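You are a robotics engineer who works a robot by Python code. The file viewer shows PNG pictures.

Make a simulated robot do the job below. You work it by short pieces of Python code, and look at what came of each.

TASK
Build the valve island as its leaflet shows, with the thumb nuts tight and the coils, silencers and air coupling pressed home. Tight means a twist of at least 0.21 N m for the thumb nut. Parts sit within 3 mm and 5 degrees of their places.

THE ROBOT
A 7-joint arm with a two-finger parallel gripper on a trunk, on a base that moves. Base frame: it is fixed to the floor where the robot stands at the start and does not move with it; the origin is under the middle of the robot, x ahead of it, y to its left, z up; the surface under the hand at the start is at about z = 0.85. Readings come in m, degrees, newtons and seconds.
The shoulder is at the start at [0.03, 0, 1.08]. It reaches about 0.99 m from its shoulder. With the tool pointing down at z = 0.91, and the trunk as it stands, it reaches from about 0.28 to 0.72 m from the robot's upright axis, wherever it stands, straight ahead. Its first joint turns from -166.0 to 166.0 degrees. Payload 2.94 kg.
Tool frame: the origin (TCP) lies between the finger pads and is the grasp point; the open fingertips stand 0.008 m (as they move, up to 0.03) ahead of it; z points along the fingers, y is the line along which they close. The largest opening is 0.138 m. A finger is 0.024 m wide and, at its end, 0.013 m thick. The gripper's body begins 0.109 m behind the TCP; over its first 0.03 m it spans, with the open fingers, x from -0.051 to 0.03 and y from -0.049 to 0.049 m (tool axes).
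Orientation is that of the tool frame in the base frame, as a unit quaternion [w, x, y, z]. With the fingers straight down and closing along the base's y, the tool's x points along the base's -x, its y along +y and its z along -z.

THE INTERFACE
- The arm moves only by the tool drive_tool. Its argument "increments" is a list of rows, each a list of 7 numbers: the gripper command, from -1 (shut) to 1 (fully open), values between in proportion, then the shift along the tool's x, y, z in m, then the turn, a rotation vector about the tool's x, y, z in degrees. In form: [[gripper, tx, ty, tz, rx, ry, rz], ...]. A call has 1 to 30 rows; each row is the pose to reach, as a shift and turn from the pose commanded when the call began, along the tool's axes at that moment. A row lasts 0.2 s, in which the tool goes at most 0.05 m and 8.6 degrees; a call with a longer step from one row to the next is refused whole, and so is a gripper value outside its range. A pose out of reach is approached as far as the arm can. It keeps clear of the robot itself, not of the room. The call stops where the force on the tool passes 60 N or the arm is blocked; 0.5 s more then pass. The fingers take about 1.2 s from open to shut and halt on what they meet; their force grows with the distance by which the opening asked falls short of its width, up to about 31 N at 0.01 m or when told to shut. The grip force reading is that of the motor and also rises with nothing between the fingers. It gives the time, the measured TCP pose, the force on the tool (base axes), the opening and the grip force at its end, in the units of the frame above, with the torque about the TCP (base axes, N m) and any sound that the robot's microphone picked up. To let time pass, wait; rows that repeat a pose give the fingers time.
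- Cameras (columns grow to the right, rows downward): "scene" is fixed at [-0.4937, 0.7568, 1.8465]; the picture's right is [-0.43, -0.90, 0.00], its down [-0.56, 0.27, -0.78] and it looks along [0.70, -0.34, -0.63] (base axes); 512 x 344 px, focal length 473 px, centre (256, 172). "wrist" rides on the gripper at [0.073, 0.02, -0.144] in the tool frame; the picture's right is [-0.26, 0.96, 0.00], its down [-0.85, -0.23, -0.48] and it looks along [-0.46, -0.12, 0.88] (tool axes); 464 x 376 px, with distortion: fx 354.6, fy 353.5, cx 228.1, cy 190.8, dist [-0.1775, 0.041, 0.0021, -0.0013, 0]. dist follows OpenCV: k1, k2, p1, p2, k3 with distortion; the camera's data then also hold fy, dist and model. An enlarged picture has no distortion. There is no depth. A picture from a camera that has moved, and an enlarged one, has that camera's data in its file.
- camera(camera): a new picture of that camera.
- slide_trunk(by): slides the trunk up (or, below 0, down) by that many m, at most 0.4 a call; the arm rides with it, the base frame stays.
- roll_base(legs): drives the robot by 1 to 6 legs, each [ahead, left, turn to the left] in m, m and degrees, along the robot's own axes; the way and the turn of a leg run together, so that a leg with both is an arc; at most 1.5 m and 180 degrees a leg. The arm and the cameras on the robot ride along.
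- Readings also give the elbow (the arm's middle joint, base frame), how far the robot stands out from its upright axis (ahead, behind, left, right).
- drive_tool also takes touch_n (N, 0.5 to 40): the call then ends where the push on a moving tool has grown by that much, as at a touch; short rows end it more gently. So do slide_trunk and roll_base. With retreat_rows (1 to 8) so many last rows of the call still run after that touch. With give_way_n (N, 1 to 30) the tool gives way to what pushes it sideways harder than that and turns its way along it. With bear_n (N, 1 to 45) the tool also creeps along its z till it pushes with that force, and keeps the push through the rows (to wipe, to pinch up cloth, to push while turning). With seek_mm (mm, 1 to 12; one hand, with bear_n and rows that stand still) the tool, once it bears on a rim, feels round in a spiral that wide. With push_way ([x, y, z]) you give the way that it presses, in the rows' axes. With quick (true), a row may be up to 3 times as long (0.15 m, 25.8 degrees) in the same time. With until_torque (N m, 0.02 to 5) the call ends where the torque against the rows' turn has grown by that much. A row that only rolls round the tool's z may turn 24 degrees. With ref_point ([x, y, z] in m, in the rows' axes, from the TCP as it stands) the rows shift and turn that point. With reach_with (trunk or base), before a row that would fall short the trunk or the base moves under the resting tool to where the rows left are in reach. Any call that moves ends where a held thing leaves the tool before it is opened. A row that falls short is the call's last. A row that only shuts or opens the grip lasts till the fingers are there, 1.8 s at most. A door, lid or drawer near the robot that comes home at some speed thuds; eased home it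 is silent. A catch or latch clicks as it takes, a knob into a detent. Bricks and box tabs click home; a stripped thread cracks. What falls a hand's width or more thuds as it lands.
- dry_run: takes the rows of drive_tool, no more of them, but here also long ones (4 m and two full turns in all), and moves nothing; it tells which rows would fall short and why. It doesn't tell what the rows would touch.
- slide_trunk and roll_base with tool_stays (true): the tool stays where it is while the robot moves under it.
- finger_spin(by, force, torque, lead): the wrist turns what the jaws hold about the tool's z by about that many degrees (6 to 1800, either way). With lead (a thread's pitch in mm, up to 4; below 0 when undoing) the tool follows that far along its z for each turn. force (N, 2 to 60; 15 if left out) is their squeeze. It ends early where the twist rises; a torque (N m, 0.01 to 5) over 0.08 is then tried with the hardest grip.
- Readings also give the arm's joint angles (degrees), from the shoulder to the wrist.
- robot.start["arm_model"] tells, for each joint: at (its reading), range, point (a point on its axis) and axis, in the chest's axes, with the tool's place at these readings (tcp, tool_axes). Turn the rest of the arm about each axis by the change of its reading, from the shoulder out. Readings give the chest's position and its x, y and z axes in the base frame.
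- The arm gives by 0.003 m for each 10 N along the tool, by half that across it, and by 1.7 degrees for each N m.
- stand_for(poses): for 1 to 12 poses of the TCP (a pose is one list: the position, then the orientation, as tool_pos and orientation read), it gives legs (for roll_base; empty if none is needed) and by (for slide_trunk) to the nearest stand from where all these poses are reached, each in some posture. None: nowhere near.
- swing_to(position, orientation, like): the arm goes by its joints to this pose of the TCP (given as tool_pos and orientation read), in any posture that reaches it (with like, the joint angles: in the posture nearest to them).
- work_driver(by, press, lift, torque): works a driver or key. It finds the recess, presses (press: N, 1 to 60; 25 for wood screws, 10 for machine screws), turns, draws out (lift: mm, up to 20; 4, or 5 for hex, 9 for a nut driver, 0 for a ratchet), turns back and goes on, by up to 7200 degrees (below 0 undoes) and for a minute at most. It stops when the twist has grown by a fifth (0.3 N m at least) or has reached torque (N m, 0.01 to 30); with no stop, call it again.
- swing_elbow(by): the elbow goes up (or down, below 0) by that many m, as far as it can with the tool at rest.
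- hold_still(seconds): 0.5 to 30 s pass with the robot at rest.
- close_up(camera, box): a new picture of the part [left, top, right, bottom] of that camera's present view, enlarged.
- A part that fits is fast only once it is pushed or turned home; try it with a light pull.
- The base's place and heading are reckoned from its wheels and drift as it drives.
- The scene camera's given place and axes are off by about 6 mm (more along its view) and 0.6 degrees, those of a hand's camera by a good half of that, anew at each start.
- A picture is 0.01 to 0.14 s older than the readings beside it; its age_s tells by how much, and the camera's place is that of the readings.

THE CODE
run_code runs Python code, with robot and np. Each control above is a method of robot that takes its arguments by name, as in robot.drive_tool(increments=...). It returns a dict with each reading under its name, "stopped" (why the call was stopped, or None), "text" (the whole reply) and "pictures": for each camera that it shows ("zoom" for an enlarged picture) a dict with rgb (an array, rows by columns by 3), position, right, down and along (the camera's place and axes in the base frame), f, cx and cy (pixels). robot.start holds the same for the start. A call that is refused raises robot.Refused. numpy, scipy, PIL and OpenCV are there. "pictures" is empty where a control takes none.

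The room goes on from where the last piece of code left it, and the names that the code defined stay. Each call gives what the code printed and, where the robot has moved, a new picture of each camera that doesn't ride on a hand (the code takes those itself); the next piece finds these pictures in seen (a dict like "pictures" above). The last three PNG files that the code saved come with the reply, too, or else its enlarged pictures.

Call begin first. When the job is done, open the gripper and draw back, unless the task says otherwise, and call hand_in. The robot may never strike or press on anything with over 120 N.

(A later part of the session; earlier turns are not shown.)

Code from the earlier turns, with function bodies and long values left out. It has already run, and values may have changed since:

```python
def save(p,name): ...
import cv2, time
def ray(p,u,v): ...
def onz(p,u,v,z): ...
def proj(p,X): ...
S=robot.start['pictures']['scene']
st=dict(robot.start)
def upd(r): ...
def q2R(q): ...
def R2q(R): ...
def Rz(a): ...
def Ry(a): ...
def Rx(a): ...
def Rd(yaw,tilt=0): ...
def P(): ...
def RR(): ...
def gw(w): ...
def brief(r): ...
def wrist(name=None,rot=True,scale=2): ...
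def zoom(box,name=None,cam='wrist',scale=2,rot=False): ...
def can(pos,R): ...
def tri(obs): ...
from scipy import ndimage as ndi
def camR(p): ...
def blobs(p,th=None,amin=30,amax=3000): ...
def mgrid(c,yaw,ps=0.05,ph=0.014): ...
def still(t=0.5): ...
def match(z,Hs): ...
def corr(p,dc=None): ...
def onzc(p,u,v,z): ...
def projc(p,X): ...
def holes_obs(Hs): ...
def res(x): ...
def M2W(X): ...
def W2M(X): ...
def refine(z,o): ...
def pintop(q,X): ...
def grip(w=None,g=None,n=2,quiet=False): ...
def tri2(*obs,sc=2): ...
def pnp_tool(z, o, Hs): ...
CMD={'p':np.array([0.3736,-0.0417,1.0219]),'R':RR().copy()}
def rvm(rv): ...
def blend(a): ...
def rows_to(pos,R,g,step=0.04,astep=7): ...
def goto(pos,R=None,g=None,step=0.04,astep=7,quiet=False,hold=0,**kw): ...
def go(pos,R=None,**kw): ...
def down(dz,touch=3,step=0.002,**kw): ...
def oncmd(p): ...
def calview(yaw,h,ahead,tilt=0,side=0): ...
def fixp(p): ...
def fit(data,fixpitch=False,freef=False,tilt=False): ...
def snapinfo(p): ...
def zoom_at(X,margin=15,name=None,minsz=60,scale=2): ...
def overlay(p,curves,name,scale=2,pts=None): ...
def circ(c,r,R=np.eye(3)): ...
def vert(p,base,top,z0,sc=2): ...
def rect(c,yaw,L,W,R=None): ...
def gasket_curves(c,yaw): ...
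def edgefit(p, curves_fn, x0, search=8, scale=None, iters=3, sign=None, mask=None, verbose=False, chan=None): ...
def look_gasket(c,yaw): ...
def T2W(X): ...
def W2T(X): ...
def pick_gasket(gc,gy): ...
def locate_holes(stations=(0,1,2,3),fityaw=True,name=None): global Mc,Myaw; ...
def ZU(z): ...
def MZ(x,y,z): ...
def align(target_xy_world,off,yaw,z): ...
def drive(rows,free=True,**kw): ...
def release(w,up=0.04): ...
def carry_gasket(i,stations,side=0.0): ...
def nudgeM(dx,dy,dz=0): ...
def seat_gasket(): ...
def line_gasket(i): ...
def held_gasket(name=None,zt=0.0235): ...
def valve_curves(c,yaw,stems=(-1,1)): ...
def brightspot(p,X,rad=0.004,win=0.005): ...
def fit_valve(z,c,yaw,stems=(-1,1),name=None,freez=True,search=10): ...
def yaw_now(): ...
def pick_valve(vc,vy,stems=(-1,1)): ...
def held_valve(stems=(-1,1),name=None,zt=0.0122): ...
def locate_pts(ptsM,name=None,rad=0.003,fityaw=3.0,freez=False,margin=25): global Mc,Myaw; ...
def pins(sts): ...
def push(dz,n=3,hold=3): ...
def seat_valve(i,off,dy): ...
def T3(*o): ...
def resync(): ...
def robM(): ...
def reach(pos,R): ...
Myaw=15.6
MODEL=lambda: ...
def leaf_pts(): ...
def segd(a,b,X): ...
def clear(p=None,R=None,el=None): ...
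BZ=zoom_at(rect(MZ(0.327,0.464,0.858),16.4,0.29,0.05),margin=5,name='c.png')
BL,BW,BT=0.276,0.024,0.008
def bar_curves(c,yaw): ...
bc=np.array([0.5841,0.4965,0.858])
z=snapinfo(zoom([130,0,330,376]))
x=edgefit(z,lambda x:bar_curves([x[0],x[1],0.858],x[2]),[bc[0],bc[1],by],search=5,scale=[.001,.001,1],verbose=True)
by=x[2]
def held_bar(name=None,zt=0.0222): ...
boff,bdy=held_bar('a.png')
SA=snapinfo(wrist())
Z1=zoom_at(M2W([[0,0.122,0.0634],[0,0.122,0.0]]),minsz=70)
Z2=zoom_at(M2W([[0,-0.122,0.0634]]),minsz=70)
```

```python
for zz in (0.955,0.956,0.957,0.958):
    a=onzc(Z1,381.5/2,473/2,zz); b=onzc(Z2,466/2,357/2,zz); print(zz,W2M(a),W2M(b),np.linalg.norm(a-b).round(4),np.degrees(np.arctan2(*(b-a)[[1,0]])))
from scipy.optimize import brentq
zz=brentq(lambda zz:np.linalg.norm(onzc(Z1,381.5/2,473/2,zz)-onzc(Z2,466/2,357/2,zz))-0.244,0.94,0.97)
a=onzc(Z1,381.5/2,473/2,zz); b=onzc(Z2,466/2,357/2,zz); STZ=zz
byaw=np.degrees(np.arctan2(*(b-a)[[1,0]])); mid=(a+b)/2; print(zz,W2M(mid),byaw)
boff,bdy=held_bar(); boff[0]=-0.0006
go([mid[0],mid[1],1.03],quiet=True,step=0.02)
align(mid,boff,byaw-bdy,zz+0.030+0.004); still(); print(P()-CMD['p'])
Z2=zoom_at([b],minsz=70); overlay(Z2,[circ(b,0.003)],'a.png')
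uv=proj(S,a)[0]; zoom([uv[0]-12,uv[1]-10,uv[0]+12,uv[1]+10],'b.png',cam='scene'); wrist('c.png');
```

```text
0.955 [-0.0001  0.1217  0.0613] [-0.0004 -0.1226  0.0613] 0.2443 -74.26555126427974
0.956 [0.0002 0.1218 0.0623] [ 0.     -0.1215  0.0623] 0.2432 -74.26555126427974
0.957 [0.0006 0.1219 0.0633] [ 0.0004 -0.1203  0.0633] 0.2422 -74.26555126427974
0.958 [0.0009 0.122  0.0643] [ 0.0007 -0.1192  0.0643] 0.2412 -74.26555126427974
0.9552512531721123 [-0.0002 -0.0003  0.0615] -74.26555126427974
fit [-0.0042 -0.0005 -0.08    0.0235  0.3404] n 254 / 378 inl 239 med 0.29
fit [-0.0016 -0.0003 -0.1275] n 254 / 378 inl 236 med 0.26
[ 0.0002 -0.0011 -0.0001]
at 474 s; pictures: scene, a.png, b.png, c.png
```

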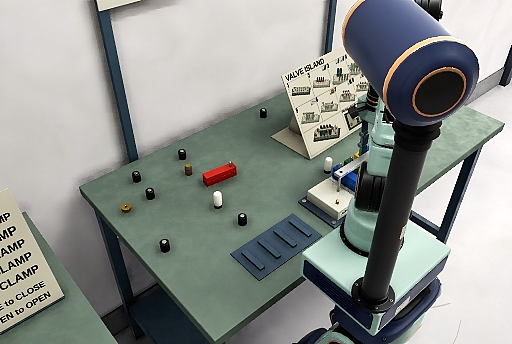

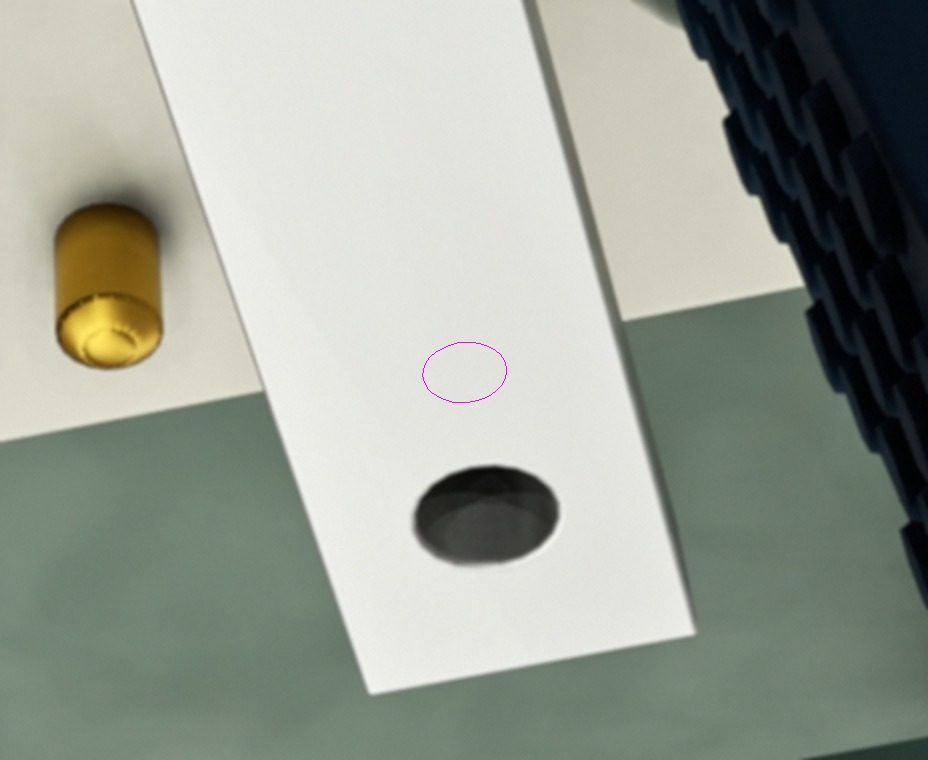

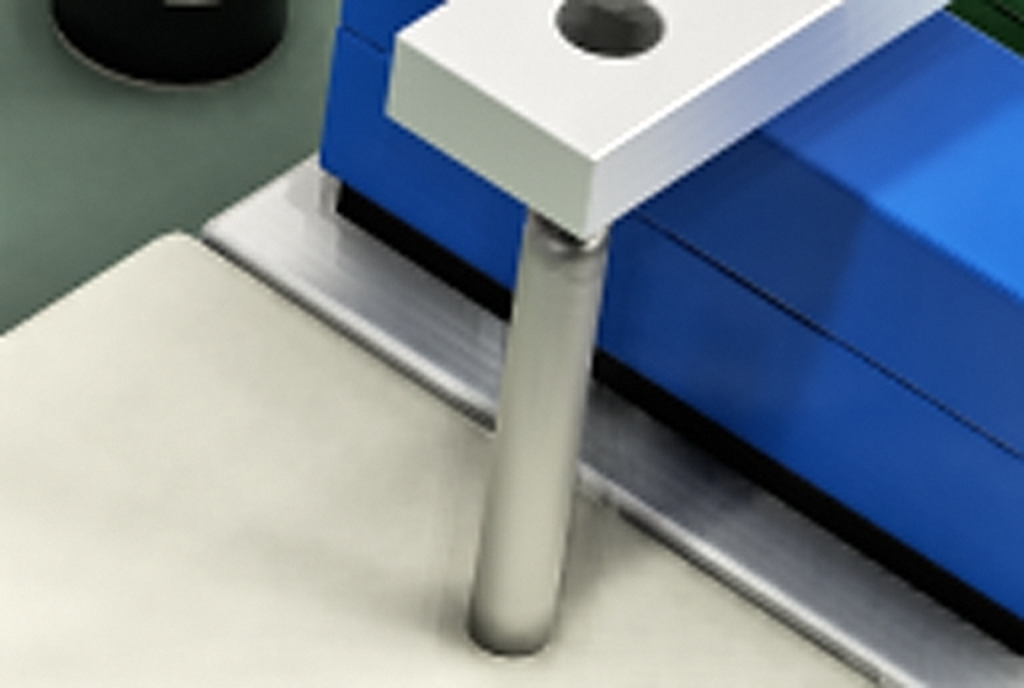

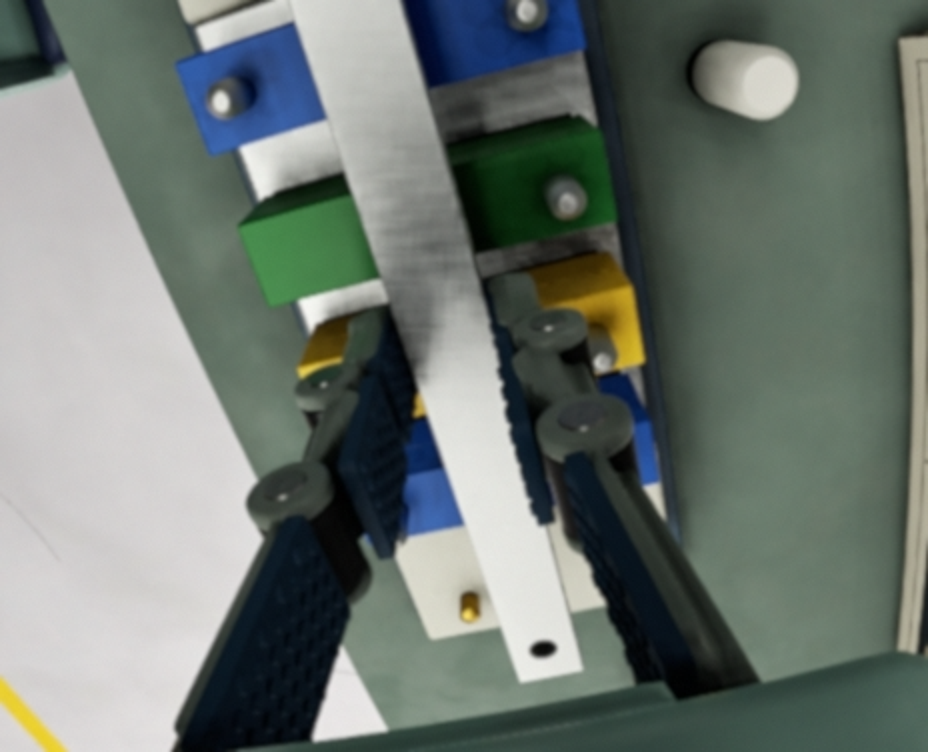

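```python
nudgeM(0.0001,0.0006)
r=down(0.014,touch=2.5,step=0.0007)
uv=proj(S,a)[0]; zoom([uv[0]-12,uv[1]-12,uv[0]+12,uv[1]+8],'b.png',cam='scene')
Z2=zoom_at([b],minsz=70); overlay(Z2,[circ(b,0.003)],'a.png');
```

```text
t 479.1 pos [ 0.394  -0.0381  0.9763] yaw -74.2 z-ax [ 0.  0. -1.] F [-0.5, -1.1, -1.7] T [0.0, -0.02, 0.0] w 0.024 gf 30.6
at 479 s; pictures: scene, b.png, a.png
```

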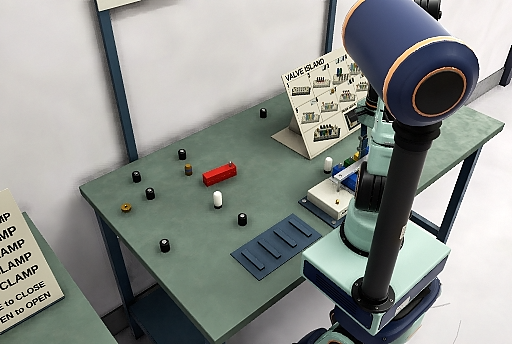

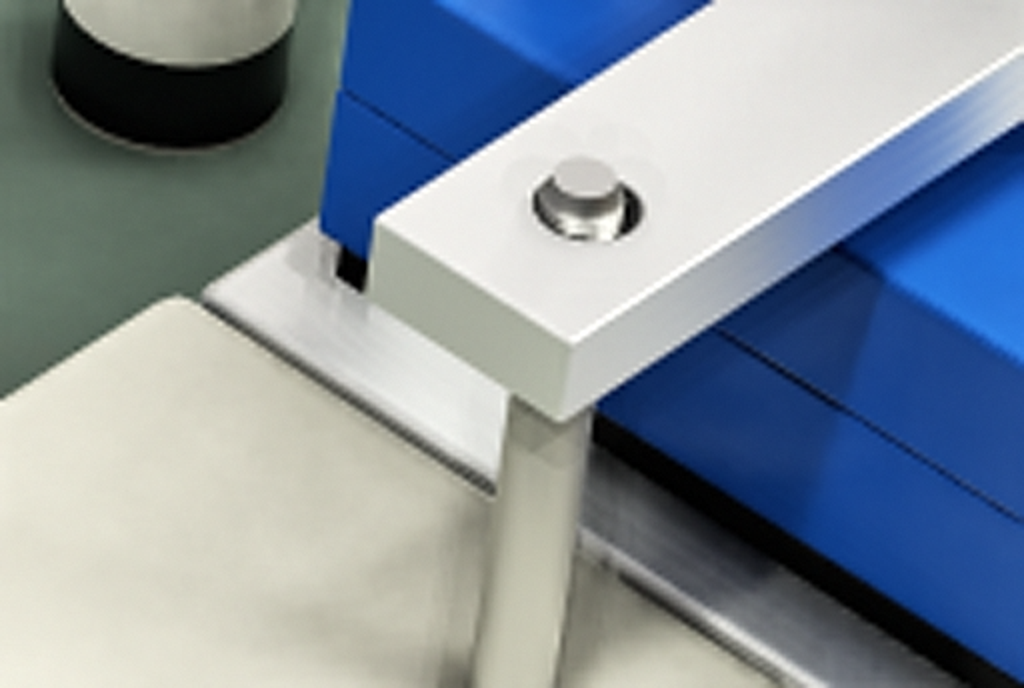

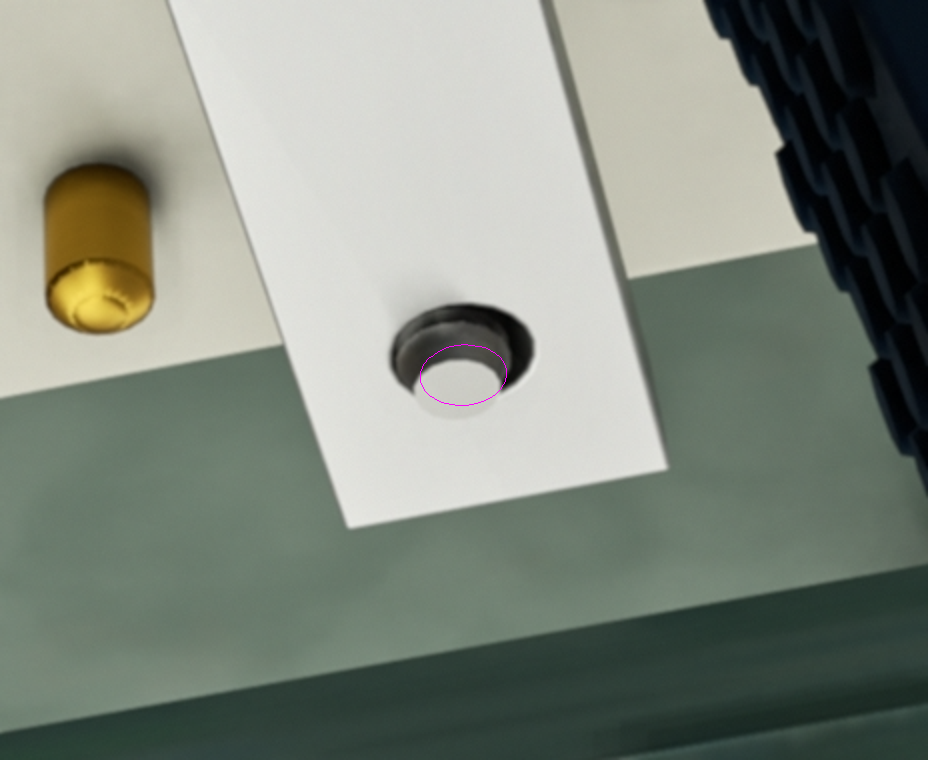

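```python
r=down(0.018,touch=4,step=0.0008)
push(0.002)
uv=proj(S,a)[0]; zoom([uv[0]-15,uv[1]-12,uv[0]+20,uv[1]+12],'b.png',cam='scene')
Z2=zoom_at([b],minsz=90,name='a.png')
```

```text
t 483.1 pos [ 0.3947 -0.0382  0.9653] yaw -74.2 z-ax [ 0.  0. -1.] F [0.4, 0.2, -0.1] T [-0.01, 0.0, -0.04] w 0.024 gf 31.2 STOP: stopped in row 17: the force on the tool changed by as much as was asked; the commanded pose now lies on the row's line, as far along as the tool got
cmd z 0.9633 meas [ 0.3947 -0.0382  0.9653] meanF [-0.49, 0.1, 5.24] T [0.01, 0.02, -0.03] w 0.024
at 484 s; pictures: scene, b.png, a.png
```

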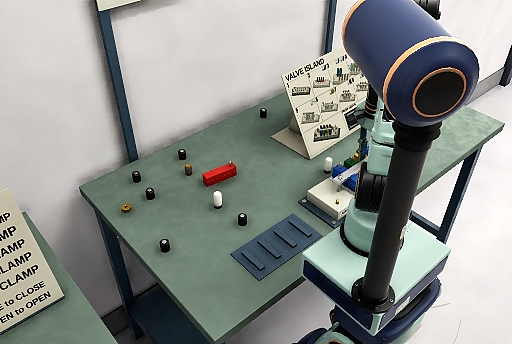

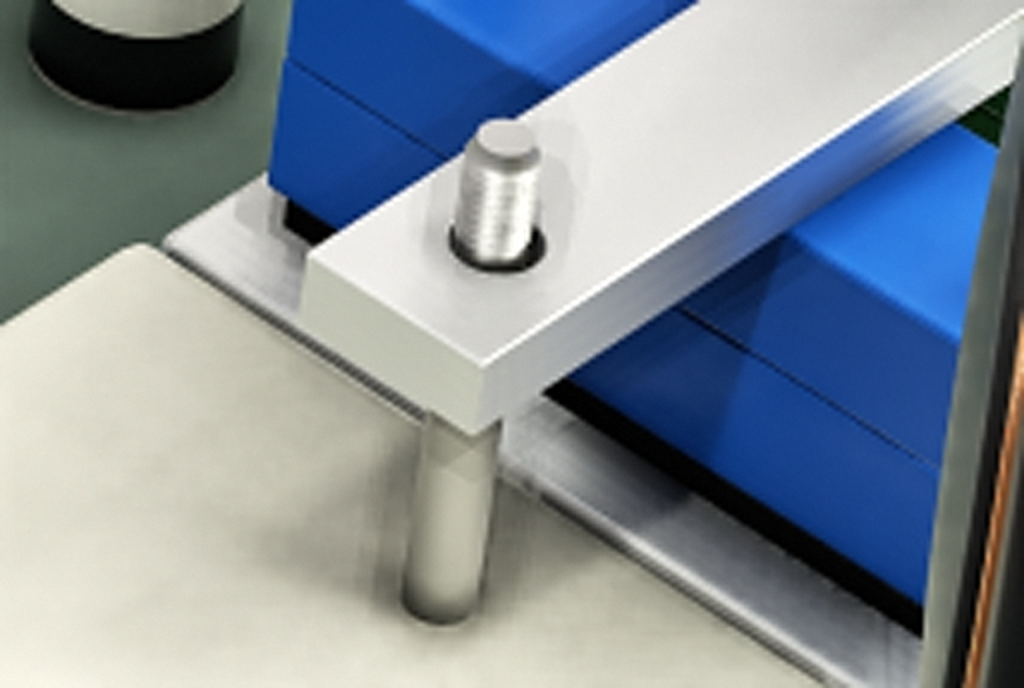

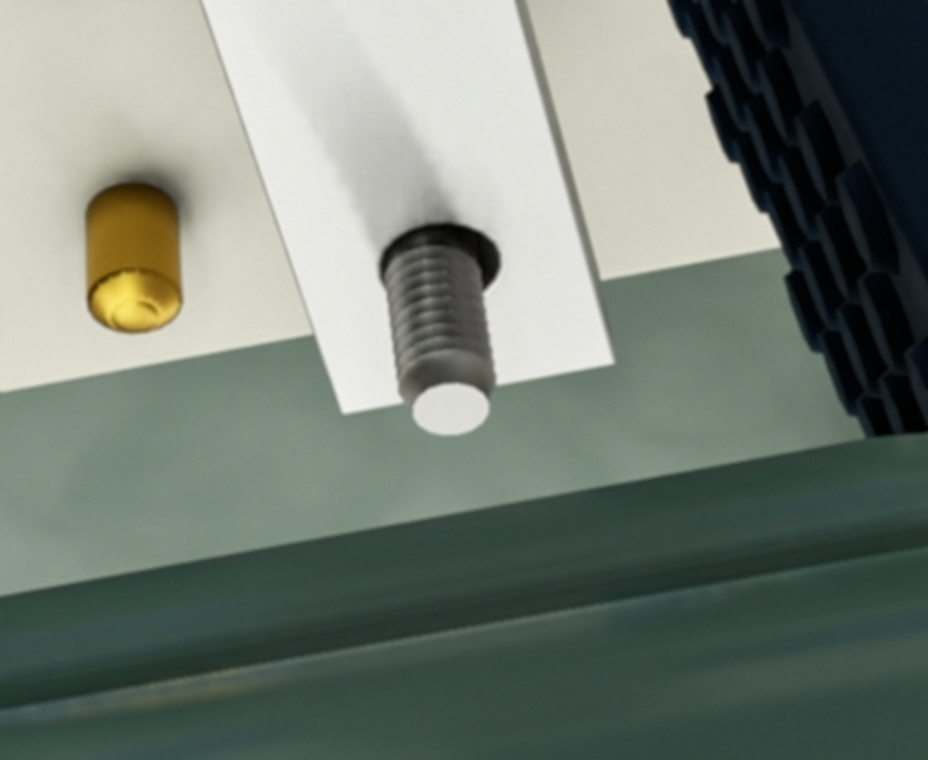

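```python
push(-0.0015,n=1,hold=1)
release(0.032); go(ZU(1.04),quiet=True); still()
zoom_at(M2W(rect([0,-0.04,0.04],0,0.12,0.22)),name='a.png',margin=5)
go(MZ(0.12,0.3,1.05),Rd(0),g=gw(0.07),quiet=True)
nc=MZ(0.3975,0.626,0.863)
for zz in (0.885,0.92,0.95): print(zz,reach([nc[0],nc[1],zz],Rd(40)))
go(MZ(0.33,0.58,0.98),Rd(40),quiet=True); still(); print(st['joint angles'])
N1=zoom_at([nc],minsz=90,name='b.png'); wrist('c.png');
```

```text
cmd z 0.9648 meas [ 0.3947 -0.0382  0.9653] meanF None T [-0.01, -0.01, -0.03] w 0.024 
0.885 every row is in reach
0.92 every row is in reach
0.95 would fall short: row 5 (row 5: the arm is stretched; short by 0.004 m and 0.0 degrees; the last pose is in reach with the trunk moved by 0.05 m; with reach_with the robot looks for a place from which the rows are in reach)
[-10.3, 55.0, 32.8, 63.5, -28.4, 68.8, 17.0]
at 494 s; pictures: scene, a.png, b.png, c.png
```

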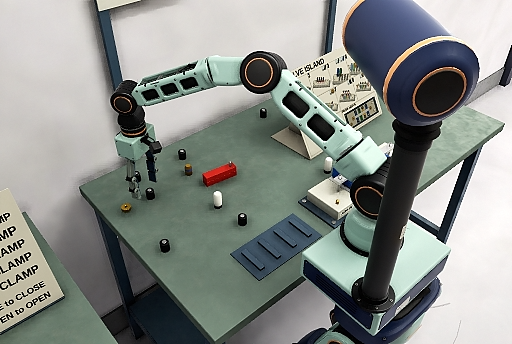

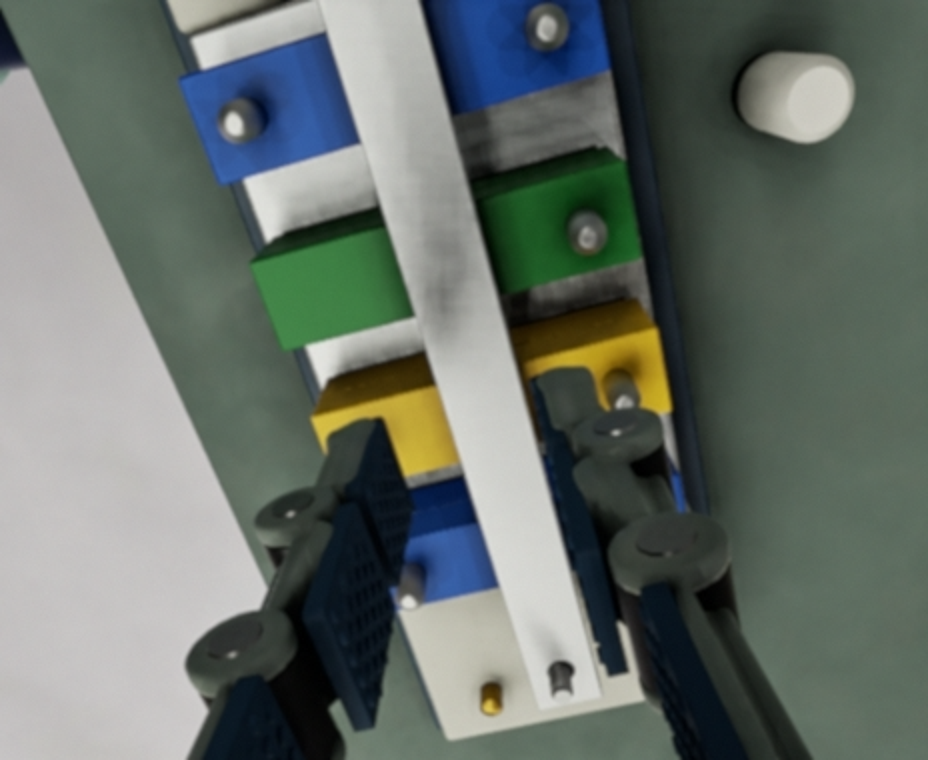

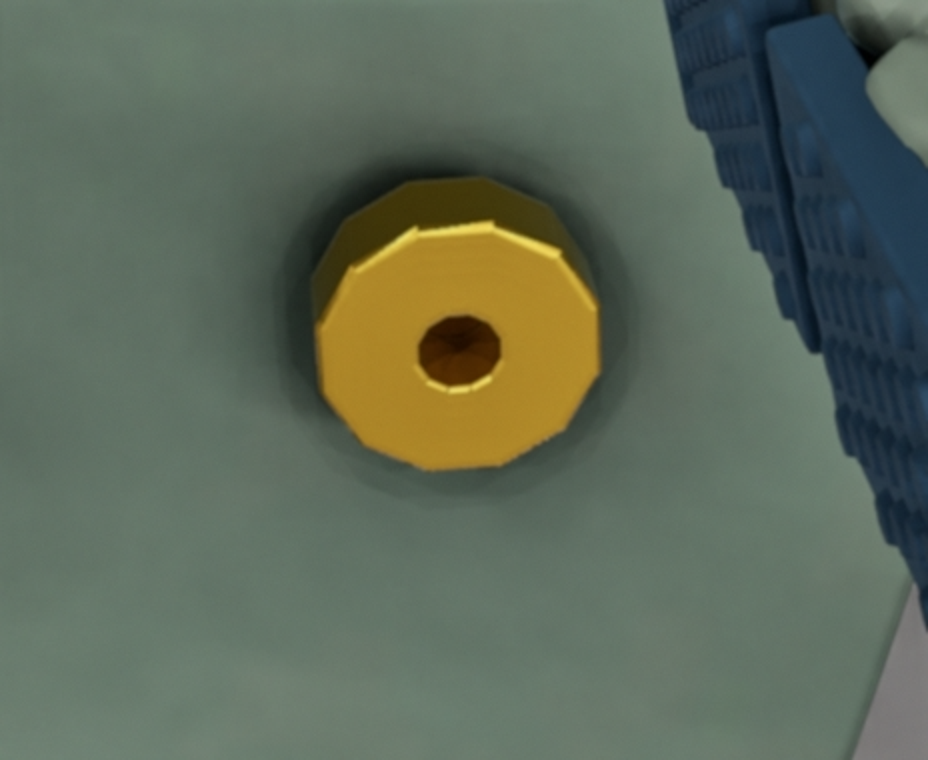

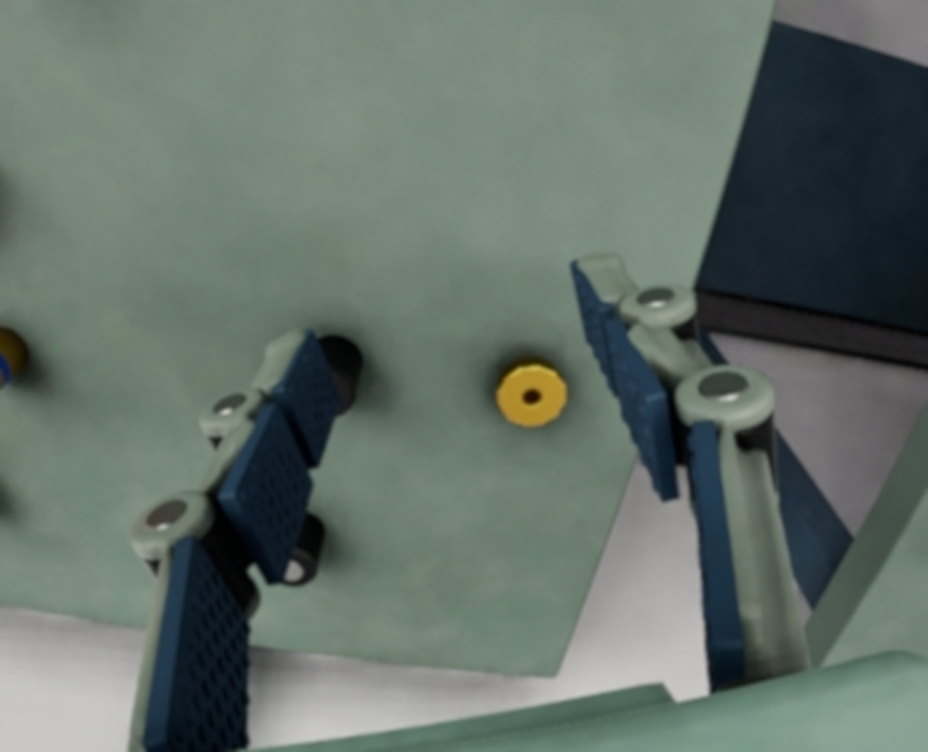

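```python
go([nc[0]-0.004,nc[1]-0.004,0.925],Rd(40),quiet=True,step=0.02); still(); print(st['joint angles'])
N2=zoom_at([nc],minsz=100,name='b.png')
V=[(319,330),(352,267),(415,228),(493,221),(560,251),(599,309),(602,371),(566,430),(501,466),(428,471),(364,446),(323,394)]
for zz in (0.862,0.866,0.87):
    q=np.array([onzc(N1,u/2,v/2,zz) for u,v in V]); c=q.mean(0); print(zz,c,np.linalg.norm(q-c,axis=1).mean(),(np.degrees(np.arctan2(q[:,1]-c[1],q[:,0]-c[0]))%30).round(1))
print(vert(N1,(481,177),(493,221),0.854))
```

```text
[-21.9, 77.7, 30.2, 23.2, -29.7, 82.0, 8.9]
0.862 [0.6027 0.67   0.862 ] 0.014982267202024752 [15.6 14.7 15.3 15.1 15.1 13.8 15.3 15.2 14.6 14.6 15.3 15.2]
0.866 [0.6009 0.6686 0.866 ] 0.014757082560644967 [15.6 14.7 15.3 15.1 15.1 13.8 15.3 15.2 14.6 14.6 15.3 15.2]
0.87 [0.5991 0.6672 0.87  ] 0.014531897919265199 [15.6 14.7 15.3 15.1 15.1 13.8 15.3 15.2 14.6 14.6 15.3 15.2]
(array([0.5873, 0.6652, 0.854 ]), array([0.5872, 0.6654, 0.8642]))
at 496 s; pictures: scene, b.png
```

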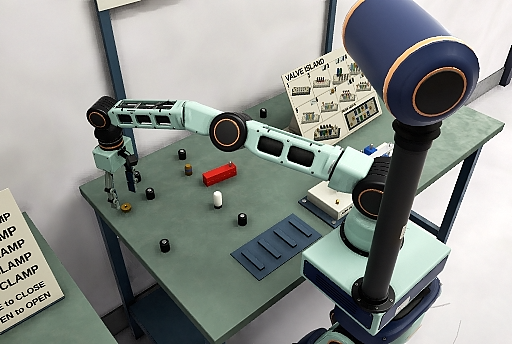

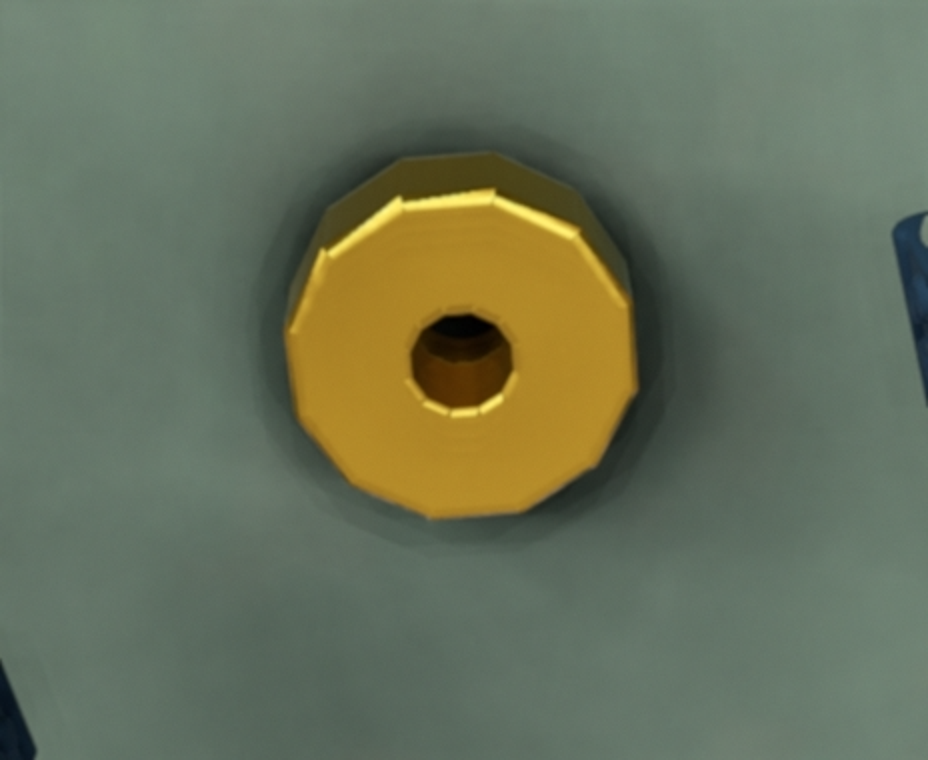

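```python
print(tri2((N1,459,351),(N2,461,362)),tri2((N1,493,221),(N2,495,188)),tri2((N1,428,471),(N2,428,519)),tri2((N1,481,177),(N2,490,152)))
def poly(c,r,a0,n=12):
    a=np.radians(a0+np.arange(n+1)*360/n); V=np.array(c)+np.stack([r*np.cos(a),r*np.sin(a),0*a],1)
    return [V[i:i+2] for i in range(n)]
V2=[(286,337),(325,248),(400,196),(495,188),(580,227),(633,302),(638,389),(597,467),(520,513),(428,519),(350,484),(298,418)]
for zz in (0.862,0.864,0.866):
    q=np.array([onzc(N2,u/2,v/2,zz) for u,v in V2]); c=q.mean(0); print(zz,c,np.linalg.norm(q-c,axis=1).mean(),(np.degrees(np.arctan2(q[:,1]-c[1],q[:,0]-c[0]))%30).mean())
```

```text
(array([0.6054, 0.6714, 0.8573]), np.float64(0.00047728578268738266)) (array([0.5902, 0.6674, 0.8575]), np.float64(0.00035055017767167033)) (array([0.6196, 0.6748, 0.8585]), np.float64(0.0006586061304544812)) (array([0.5902, 0.6672, 0.8474]), np.float64(0.00041586596855529794))
0.862 [0.604  0.6705 0.862 ] 0.015169586525014706 14.711588806391703
0.864 [0.6033 0.6702 0.864 ] 0.015025817297910244 14.711588806391632
0.866 [0.6026 0.6698 0.866 ] 0.01488204807080576 14.711588806391603
at 496 s; pictures: none, as the robot has not moved
```

```python
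NR=0.015
def gold(im): return (im[...,0]-im[...,2])
def fit_nut(z,c,a0,name=None,freez=False,search=12):
    z0=c[2]
    cur=lambda x:poly([x[0],x[1],x[3] if freez else z0],NR,x[2])+[circ([x[0],x[1],x[3] if freez else z0],0.0044)]
    x=edgefit(z,cur,[c[0],c[1],a0,z0],search=search,scale=[.001,.001,1,.001],verbose=True,iters=4)
    if name: overlay(z,cur(x),name)
    return np.array([x[0],x[1],x[3] if freez else z0]),x[2]
def nut_guess(z,z0):
    im=z['rgb'].astype(float); m=(im[...,0]-im[...,2]>70)&(im[...,0]>0.72*np.percentile(im[...,0][im[...,0]-im[...,2]>70],70))
    lab,n=ndi.label(m); k=np.bincount(lab.ravel())[1:].argmax()+1; mm=ndi.binary_fill_holes(lab==k); hole=mm&~(lab==k)
    l2,n2=ndi.label(hole); yy,xx=np.nonzero(l2==np.bincount(l2.ravel())[1:].argmax()+1) if n2 else np.nonzero(mm)
    return onzc(z,xx.mean()+.5,yy.mean()+.5,z0)
go([0.6033,0.6702,0.905],Rd(29.8),g=gw(0.042),quiet=True,step=0.01); still()
z=zoom_at([[0.6033,0.6702,0.864]],minsz=100); c=nut_guess(z,0.864); print(c)
nc,na=fit_nut(z,c,14.8,'a.png',search=6)
assert np.linalg.norm(nc[:2]-[0.6033,0.6702])<0.004
go([nc[0],nc[1],0.890],Rd(na+15),step=0.005,quiet=True)
down(0.014,touch=3,step=0.001); ztouch=CMD['p'][2]; print(ztouch)
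push(-0.003,n=2,hold=1)
grip(0.033,quiet=True); grip(0.018,n=3)
go(ZU(0.91),step=0.006); still(); print(st['mean force'])
z=zoom_at([T2W([0,0,0.019])],minsz=100); c=nut_guess(z,CMD['p'][2]-0.019)
c,a_=fit_nut(z,c,na,'b.png',freez=True,search=5); print(W2T(c)*1000,a_)
```

```text
[0.6033 0.6696 0.864 ]
fit [ 0.6034  0.6696 16.1008  0.864 ] n 86 / 87 inl 59 med 0.72
t 501.3 pos [0.6035 0.6693 0.8796] yaw 31.0 z-ax [ 0.  0. -1.] F [-0.3, -0.6, 0.4] T [-0.02, 0.01, -0.01] w 0.0415 gf 0.1 STOP: stopped in row 14: the force on the tool changed by as much as was asked; the commanded pose now lies on the row's line, as far along as the tool got
0.8796
cmd z 0.8826 meas [0.6033 0.6685 0.8814] meanF None T [-0.02, 0.0, -0.01] w 0.0413 
t 504.0 pos [0.6032 0.6685 0.8815] yaw 31.0 z-ax [ 0.  0. -1.] F [0.2, 1.0, -0.4] T [-0.03, 0.03, 0.0] w 0.0283 gf 29.8  
t 505.4 pos [0.6037 0.6706 0.9085] yaw 31.0 z-ax [ 0.0019  0.0005 -1.    ] F [0.2, 0.3, -0.2] T [0.0, -0.02, -0.02] w 0.0283 gf 28.7  
[0.21, 0.07, -0.98]
fit [ 0.6046  0.6697 11.6192  0.8913] n 76 / 87 inl 67 med 0.48
[-1.0929 -0.5785 18.7164] 11.619157690353708
at 506 s; pictures: scene, a.png, b.png
```

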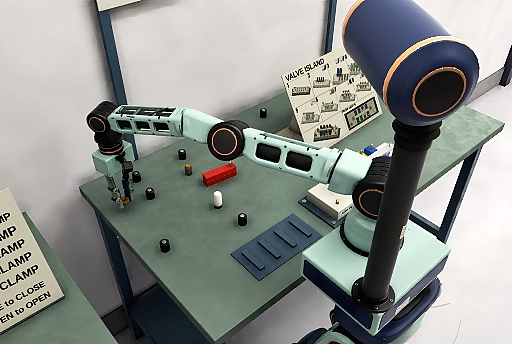

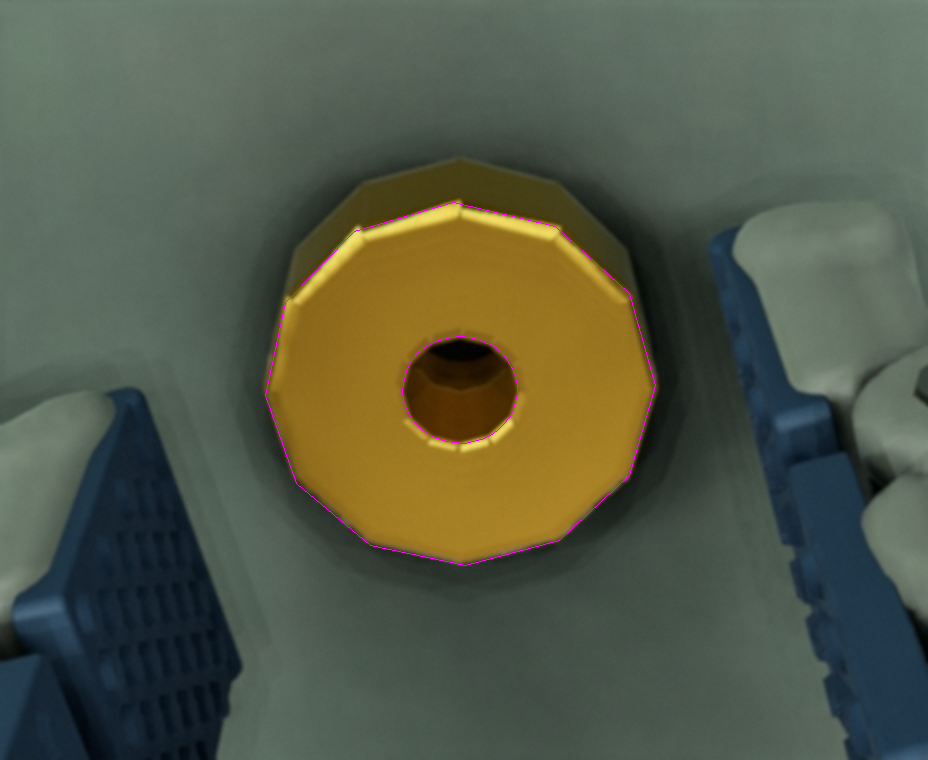

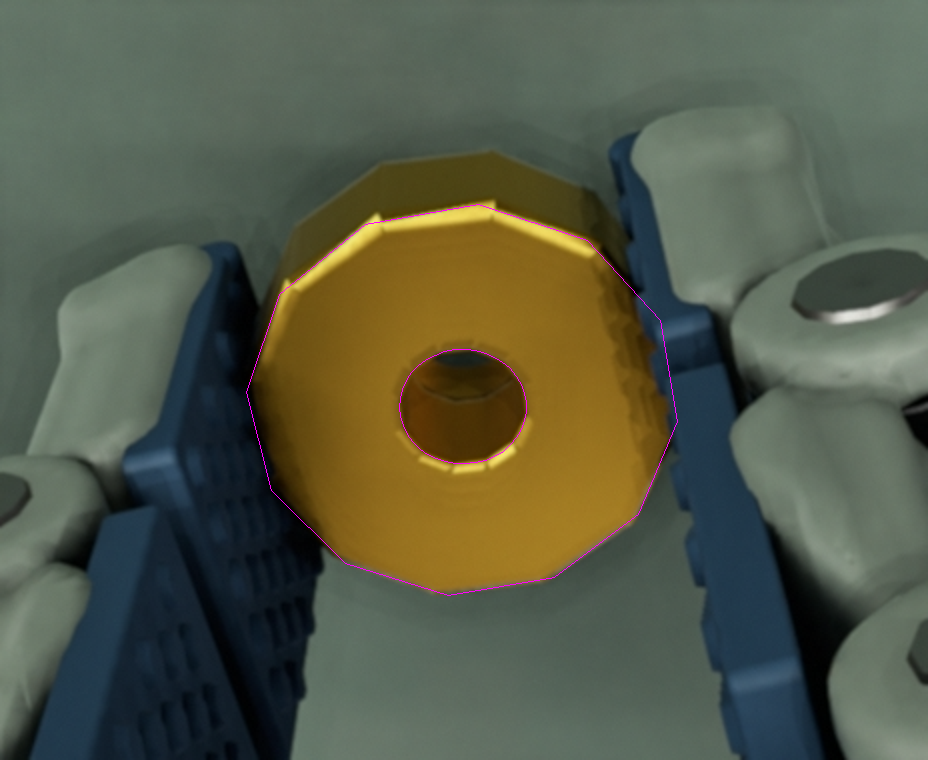

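```python
noff=W2T(c)
go(MZ(0.37,0.60,0.94),quiet=True,step=0.02); go(MZ(0.25,0.5,1.03),quiet=True); go(MZ(0.05,0.16,1.03),Rd(Myaw),quiet=True)
go(MZ(0.03,0.122,1.0),quiet=True,step=0.01,hold=1); still(); print(st['joint angles'],P()-CMD['p'])
z=zoom_at(M2W([[0,0.122,0.0634],[-0.045,0.17,0],[0.04,0.07,0.05]]),margin=10)
overlay(z,MODEL()[:2],'a.png'); ZA=z
```

```text
[49.0, 6.5, 16.9, 135.0, -3.2, 38.8, -30.0] [-0.0004  0.0002 -0.0018]
at 513 s; pictures: scene, a.png
```

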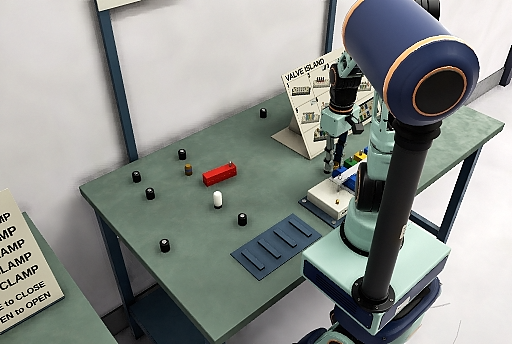

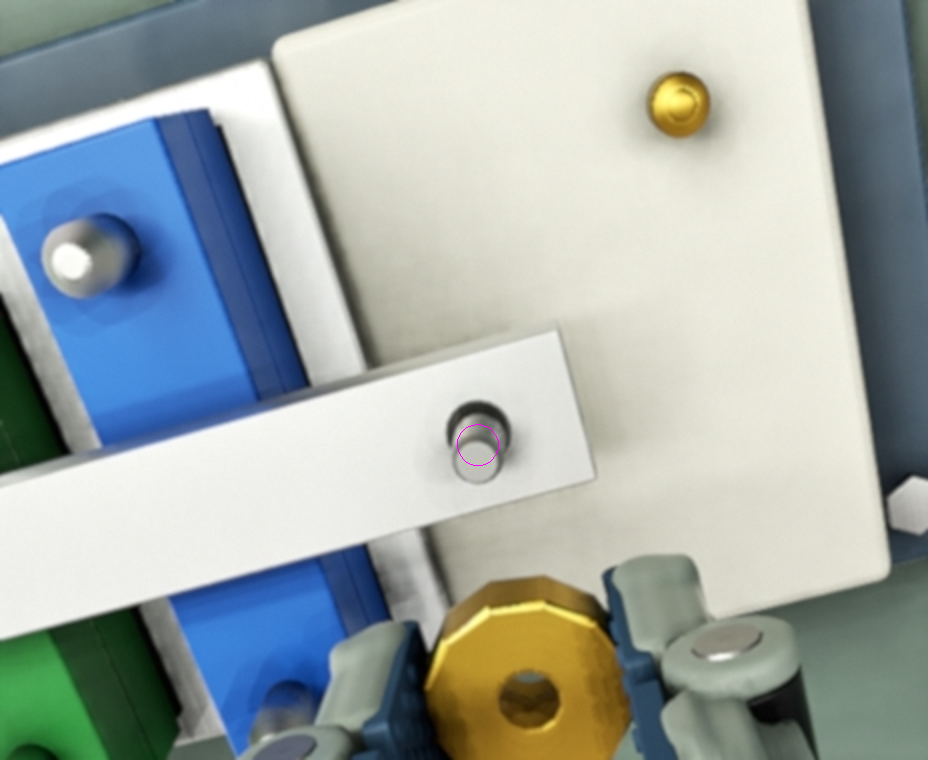

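```python
def track(pa,Xa,pb,half=0.006,search=0.005):
    # horizontal shift of the landmark Xa (world, flat patch) between two pictures, by matching on the plane
    def ortho(p,h):
        g=np.arange(-h,h+1e-9,0.0001); xx,yy=np.meshgrid(g,g,indexing='ij')
        uv=proj(corr(p),np.stack([Xa[0]+xx.ravel(),Xa[1]+yy.ravel(),0*xx.ravel()+Xa[2]],1))
        return np.stack([ndi.map_coordinates(p['rgb'][...,k].astype(np.float32),[uv[:,1]-.5,uv[:,0]-.5],order=1,mode='nearest').reshape(xx.shape) for k in range(3)],2)
    A=ortho(pa,half); B=ortho(pb,half+search)
    m=cv2.matchTemplate(B,A,cv2.TM_CCOEFF_NORMED); i,j=np.unravel_index(m.argmax(),m.shape); n=(m.shape[0]-1)/2
    return np.array([(i-n)*1e-4,(j-n)*1e-4,0]),m.max()
STZ=0.957
def fit_circle(z,c,r,search=5):
    x=edgefit(z,lambda x:[circ([x[0],x[1],c[2]],x[2])],[c[0],c[1],r],search=search,verbose=False); return np.array([x[0],x[1],c[2]]),x[2]
stud=onzc(ZA,477/2,461/2,STZ); print(W2M(stud)); stud,r_=fit_circle(ZA,stud,0.003,3); print(W2M(stud),r_)
LM=[onzc(ZA,680/2,104/2,0.904),onzc(ZA,70/2,261/2,0.9497),onzc(ZA,556/2,329/2,0.941)]; print([W2M(l) for l in LM])
z=zoom_at([T2W([0,0,0.019])],minsz=100); c=nut_guess(z,CMD['p'][2]-0.0187); c,a_=fit_nut(z,c,a_+yaw_now()-31,None,search=5); noff=W2T(c); print(noff)
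align(stud,noff,Myaw,0.9935); still()
ZB=zoom_at(M2W([[0,0.122,0.0634],[-0.045,0.17,0],[0.0,0.07,0.05],[-0.045,0.07,0.05]]),margin=14,name='a.png')
for l,h in zip(LM,(0.006,0.0035,0.003)): print(track(ZA,l,ZB,h))
uv=proj(S,stud)[0]; zoom([uv[0]-15,uv[1]-15,uv[0]+15,uv[1]+8],'b.png',cam='scene');
```

```text
[0.0022 0.1212 0.0633]
[0.0027 0.1209 0.0633] 0.003274645758393238
[array([-0.0333,  0.1647,  0.0103]), array([-0.0387,  0.0726,  0.056 ]), array([-0.0101,  0.1367,  0.0473])]
fit [ 0.3904  0.0865 -4.5961  0.981 ] n 78 / 87 inl 70 med 0.44
[-0.001  -0.0006  0.0187]
(array([-0.0005,  0.    ,  0.    ]), np.float32(0.9075636))
(array([-0.0002,  0.0004,  0.    ]), np.float32(0.974989))
(array([-0.0002,  0.0001,  0.    ]), np.float32(0.92272246))
at 515 s; pictures: scene, a.png, b.png
```

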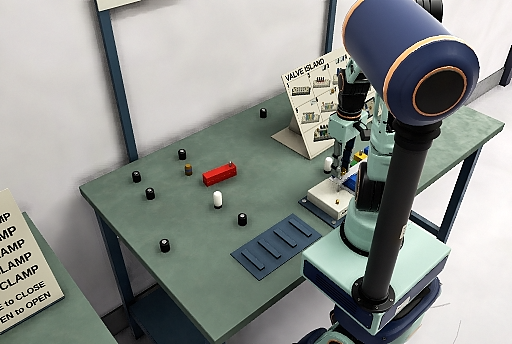

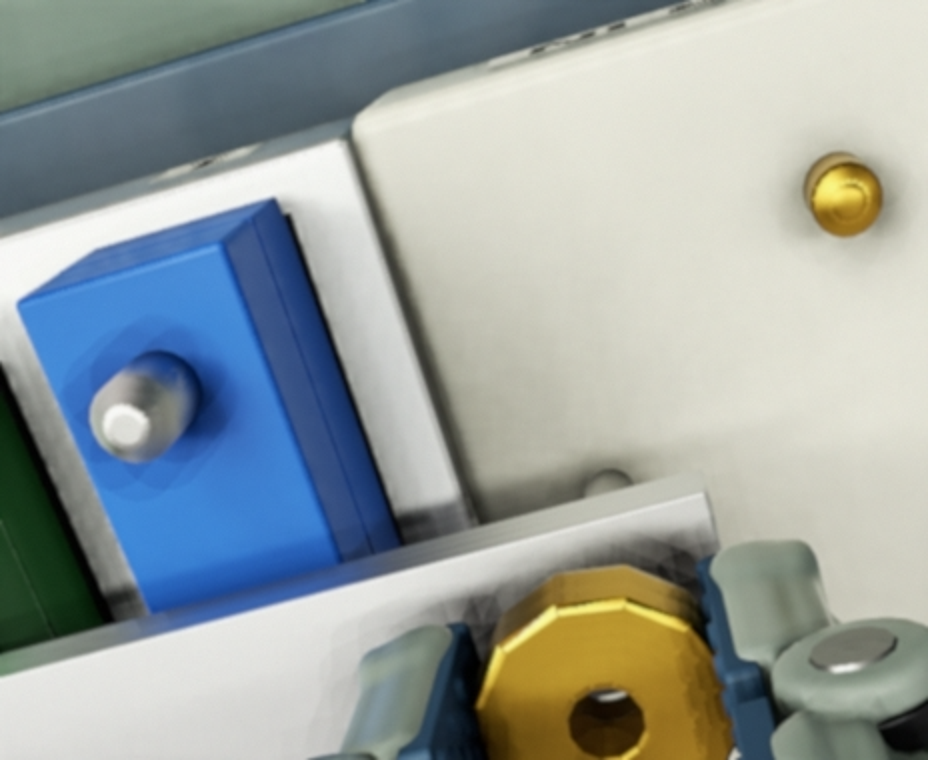

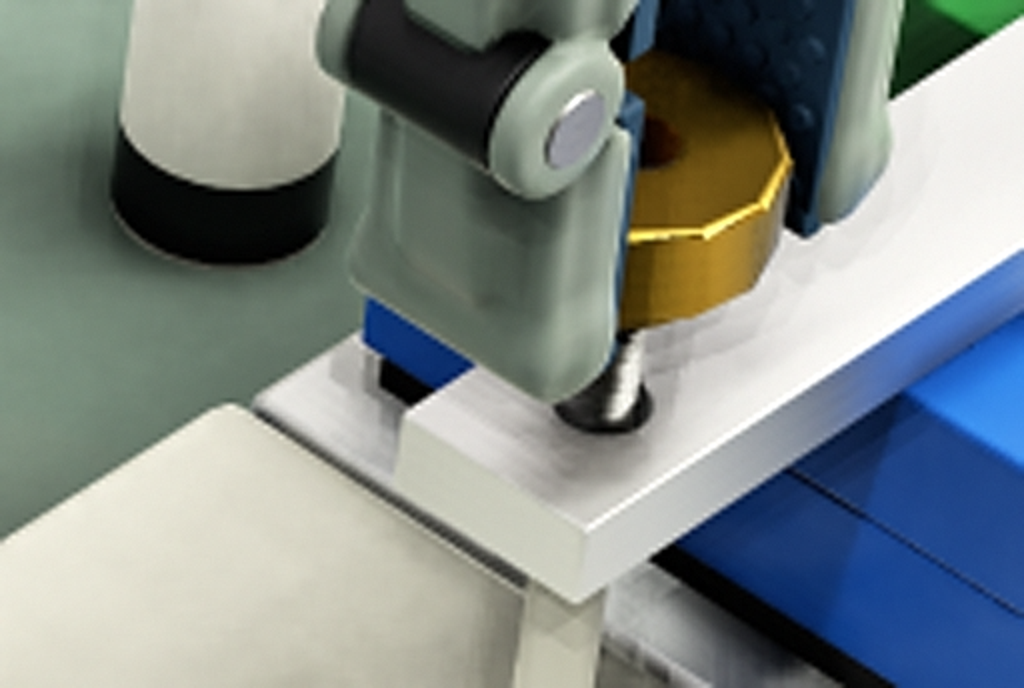

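```python
nudgeM(-0.0005,0.0003)
r=down(0.016,touch=3,step=0.0006)
push(0.001)
z=zoom_at([T2W([0,0,0.019])],minsz=110,name='a.png')
uv=proj(S,stud)[0]; zoom([uv[0]-15,uv[1]-15,uv[0]+15,uv[1]+8],'b.png',cam='scene');
```

```text
t 520.1 pos [0.3621 0.0796 0.9819] yaw 15.7 z-ax [ 0.  0. -1.] F [0.0, -0.7, 0.8] T [0.02, 0.03, 0.07] w 0.0283 gf 29.1 STOP: stopped in row 22: the force on the tool changed by as much as was asked; the commanded pose now lies on the row's line, as far along as the tool got
cmd z 0.9809 meas [0.362  0.0796 0.9819] meanF [2.08, -1.22, 2.83] T [0.07, 0.03, 0.02] w 0.0283
at 521 s; pictures: scene, a.png, b.png
```

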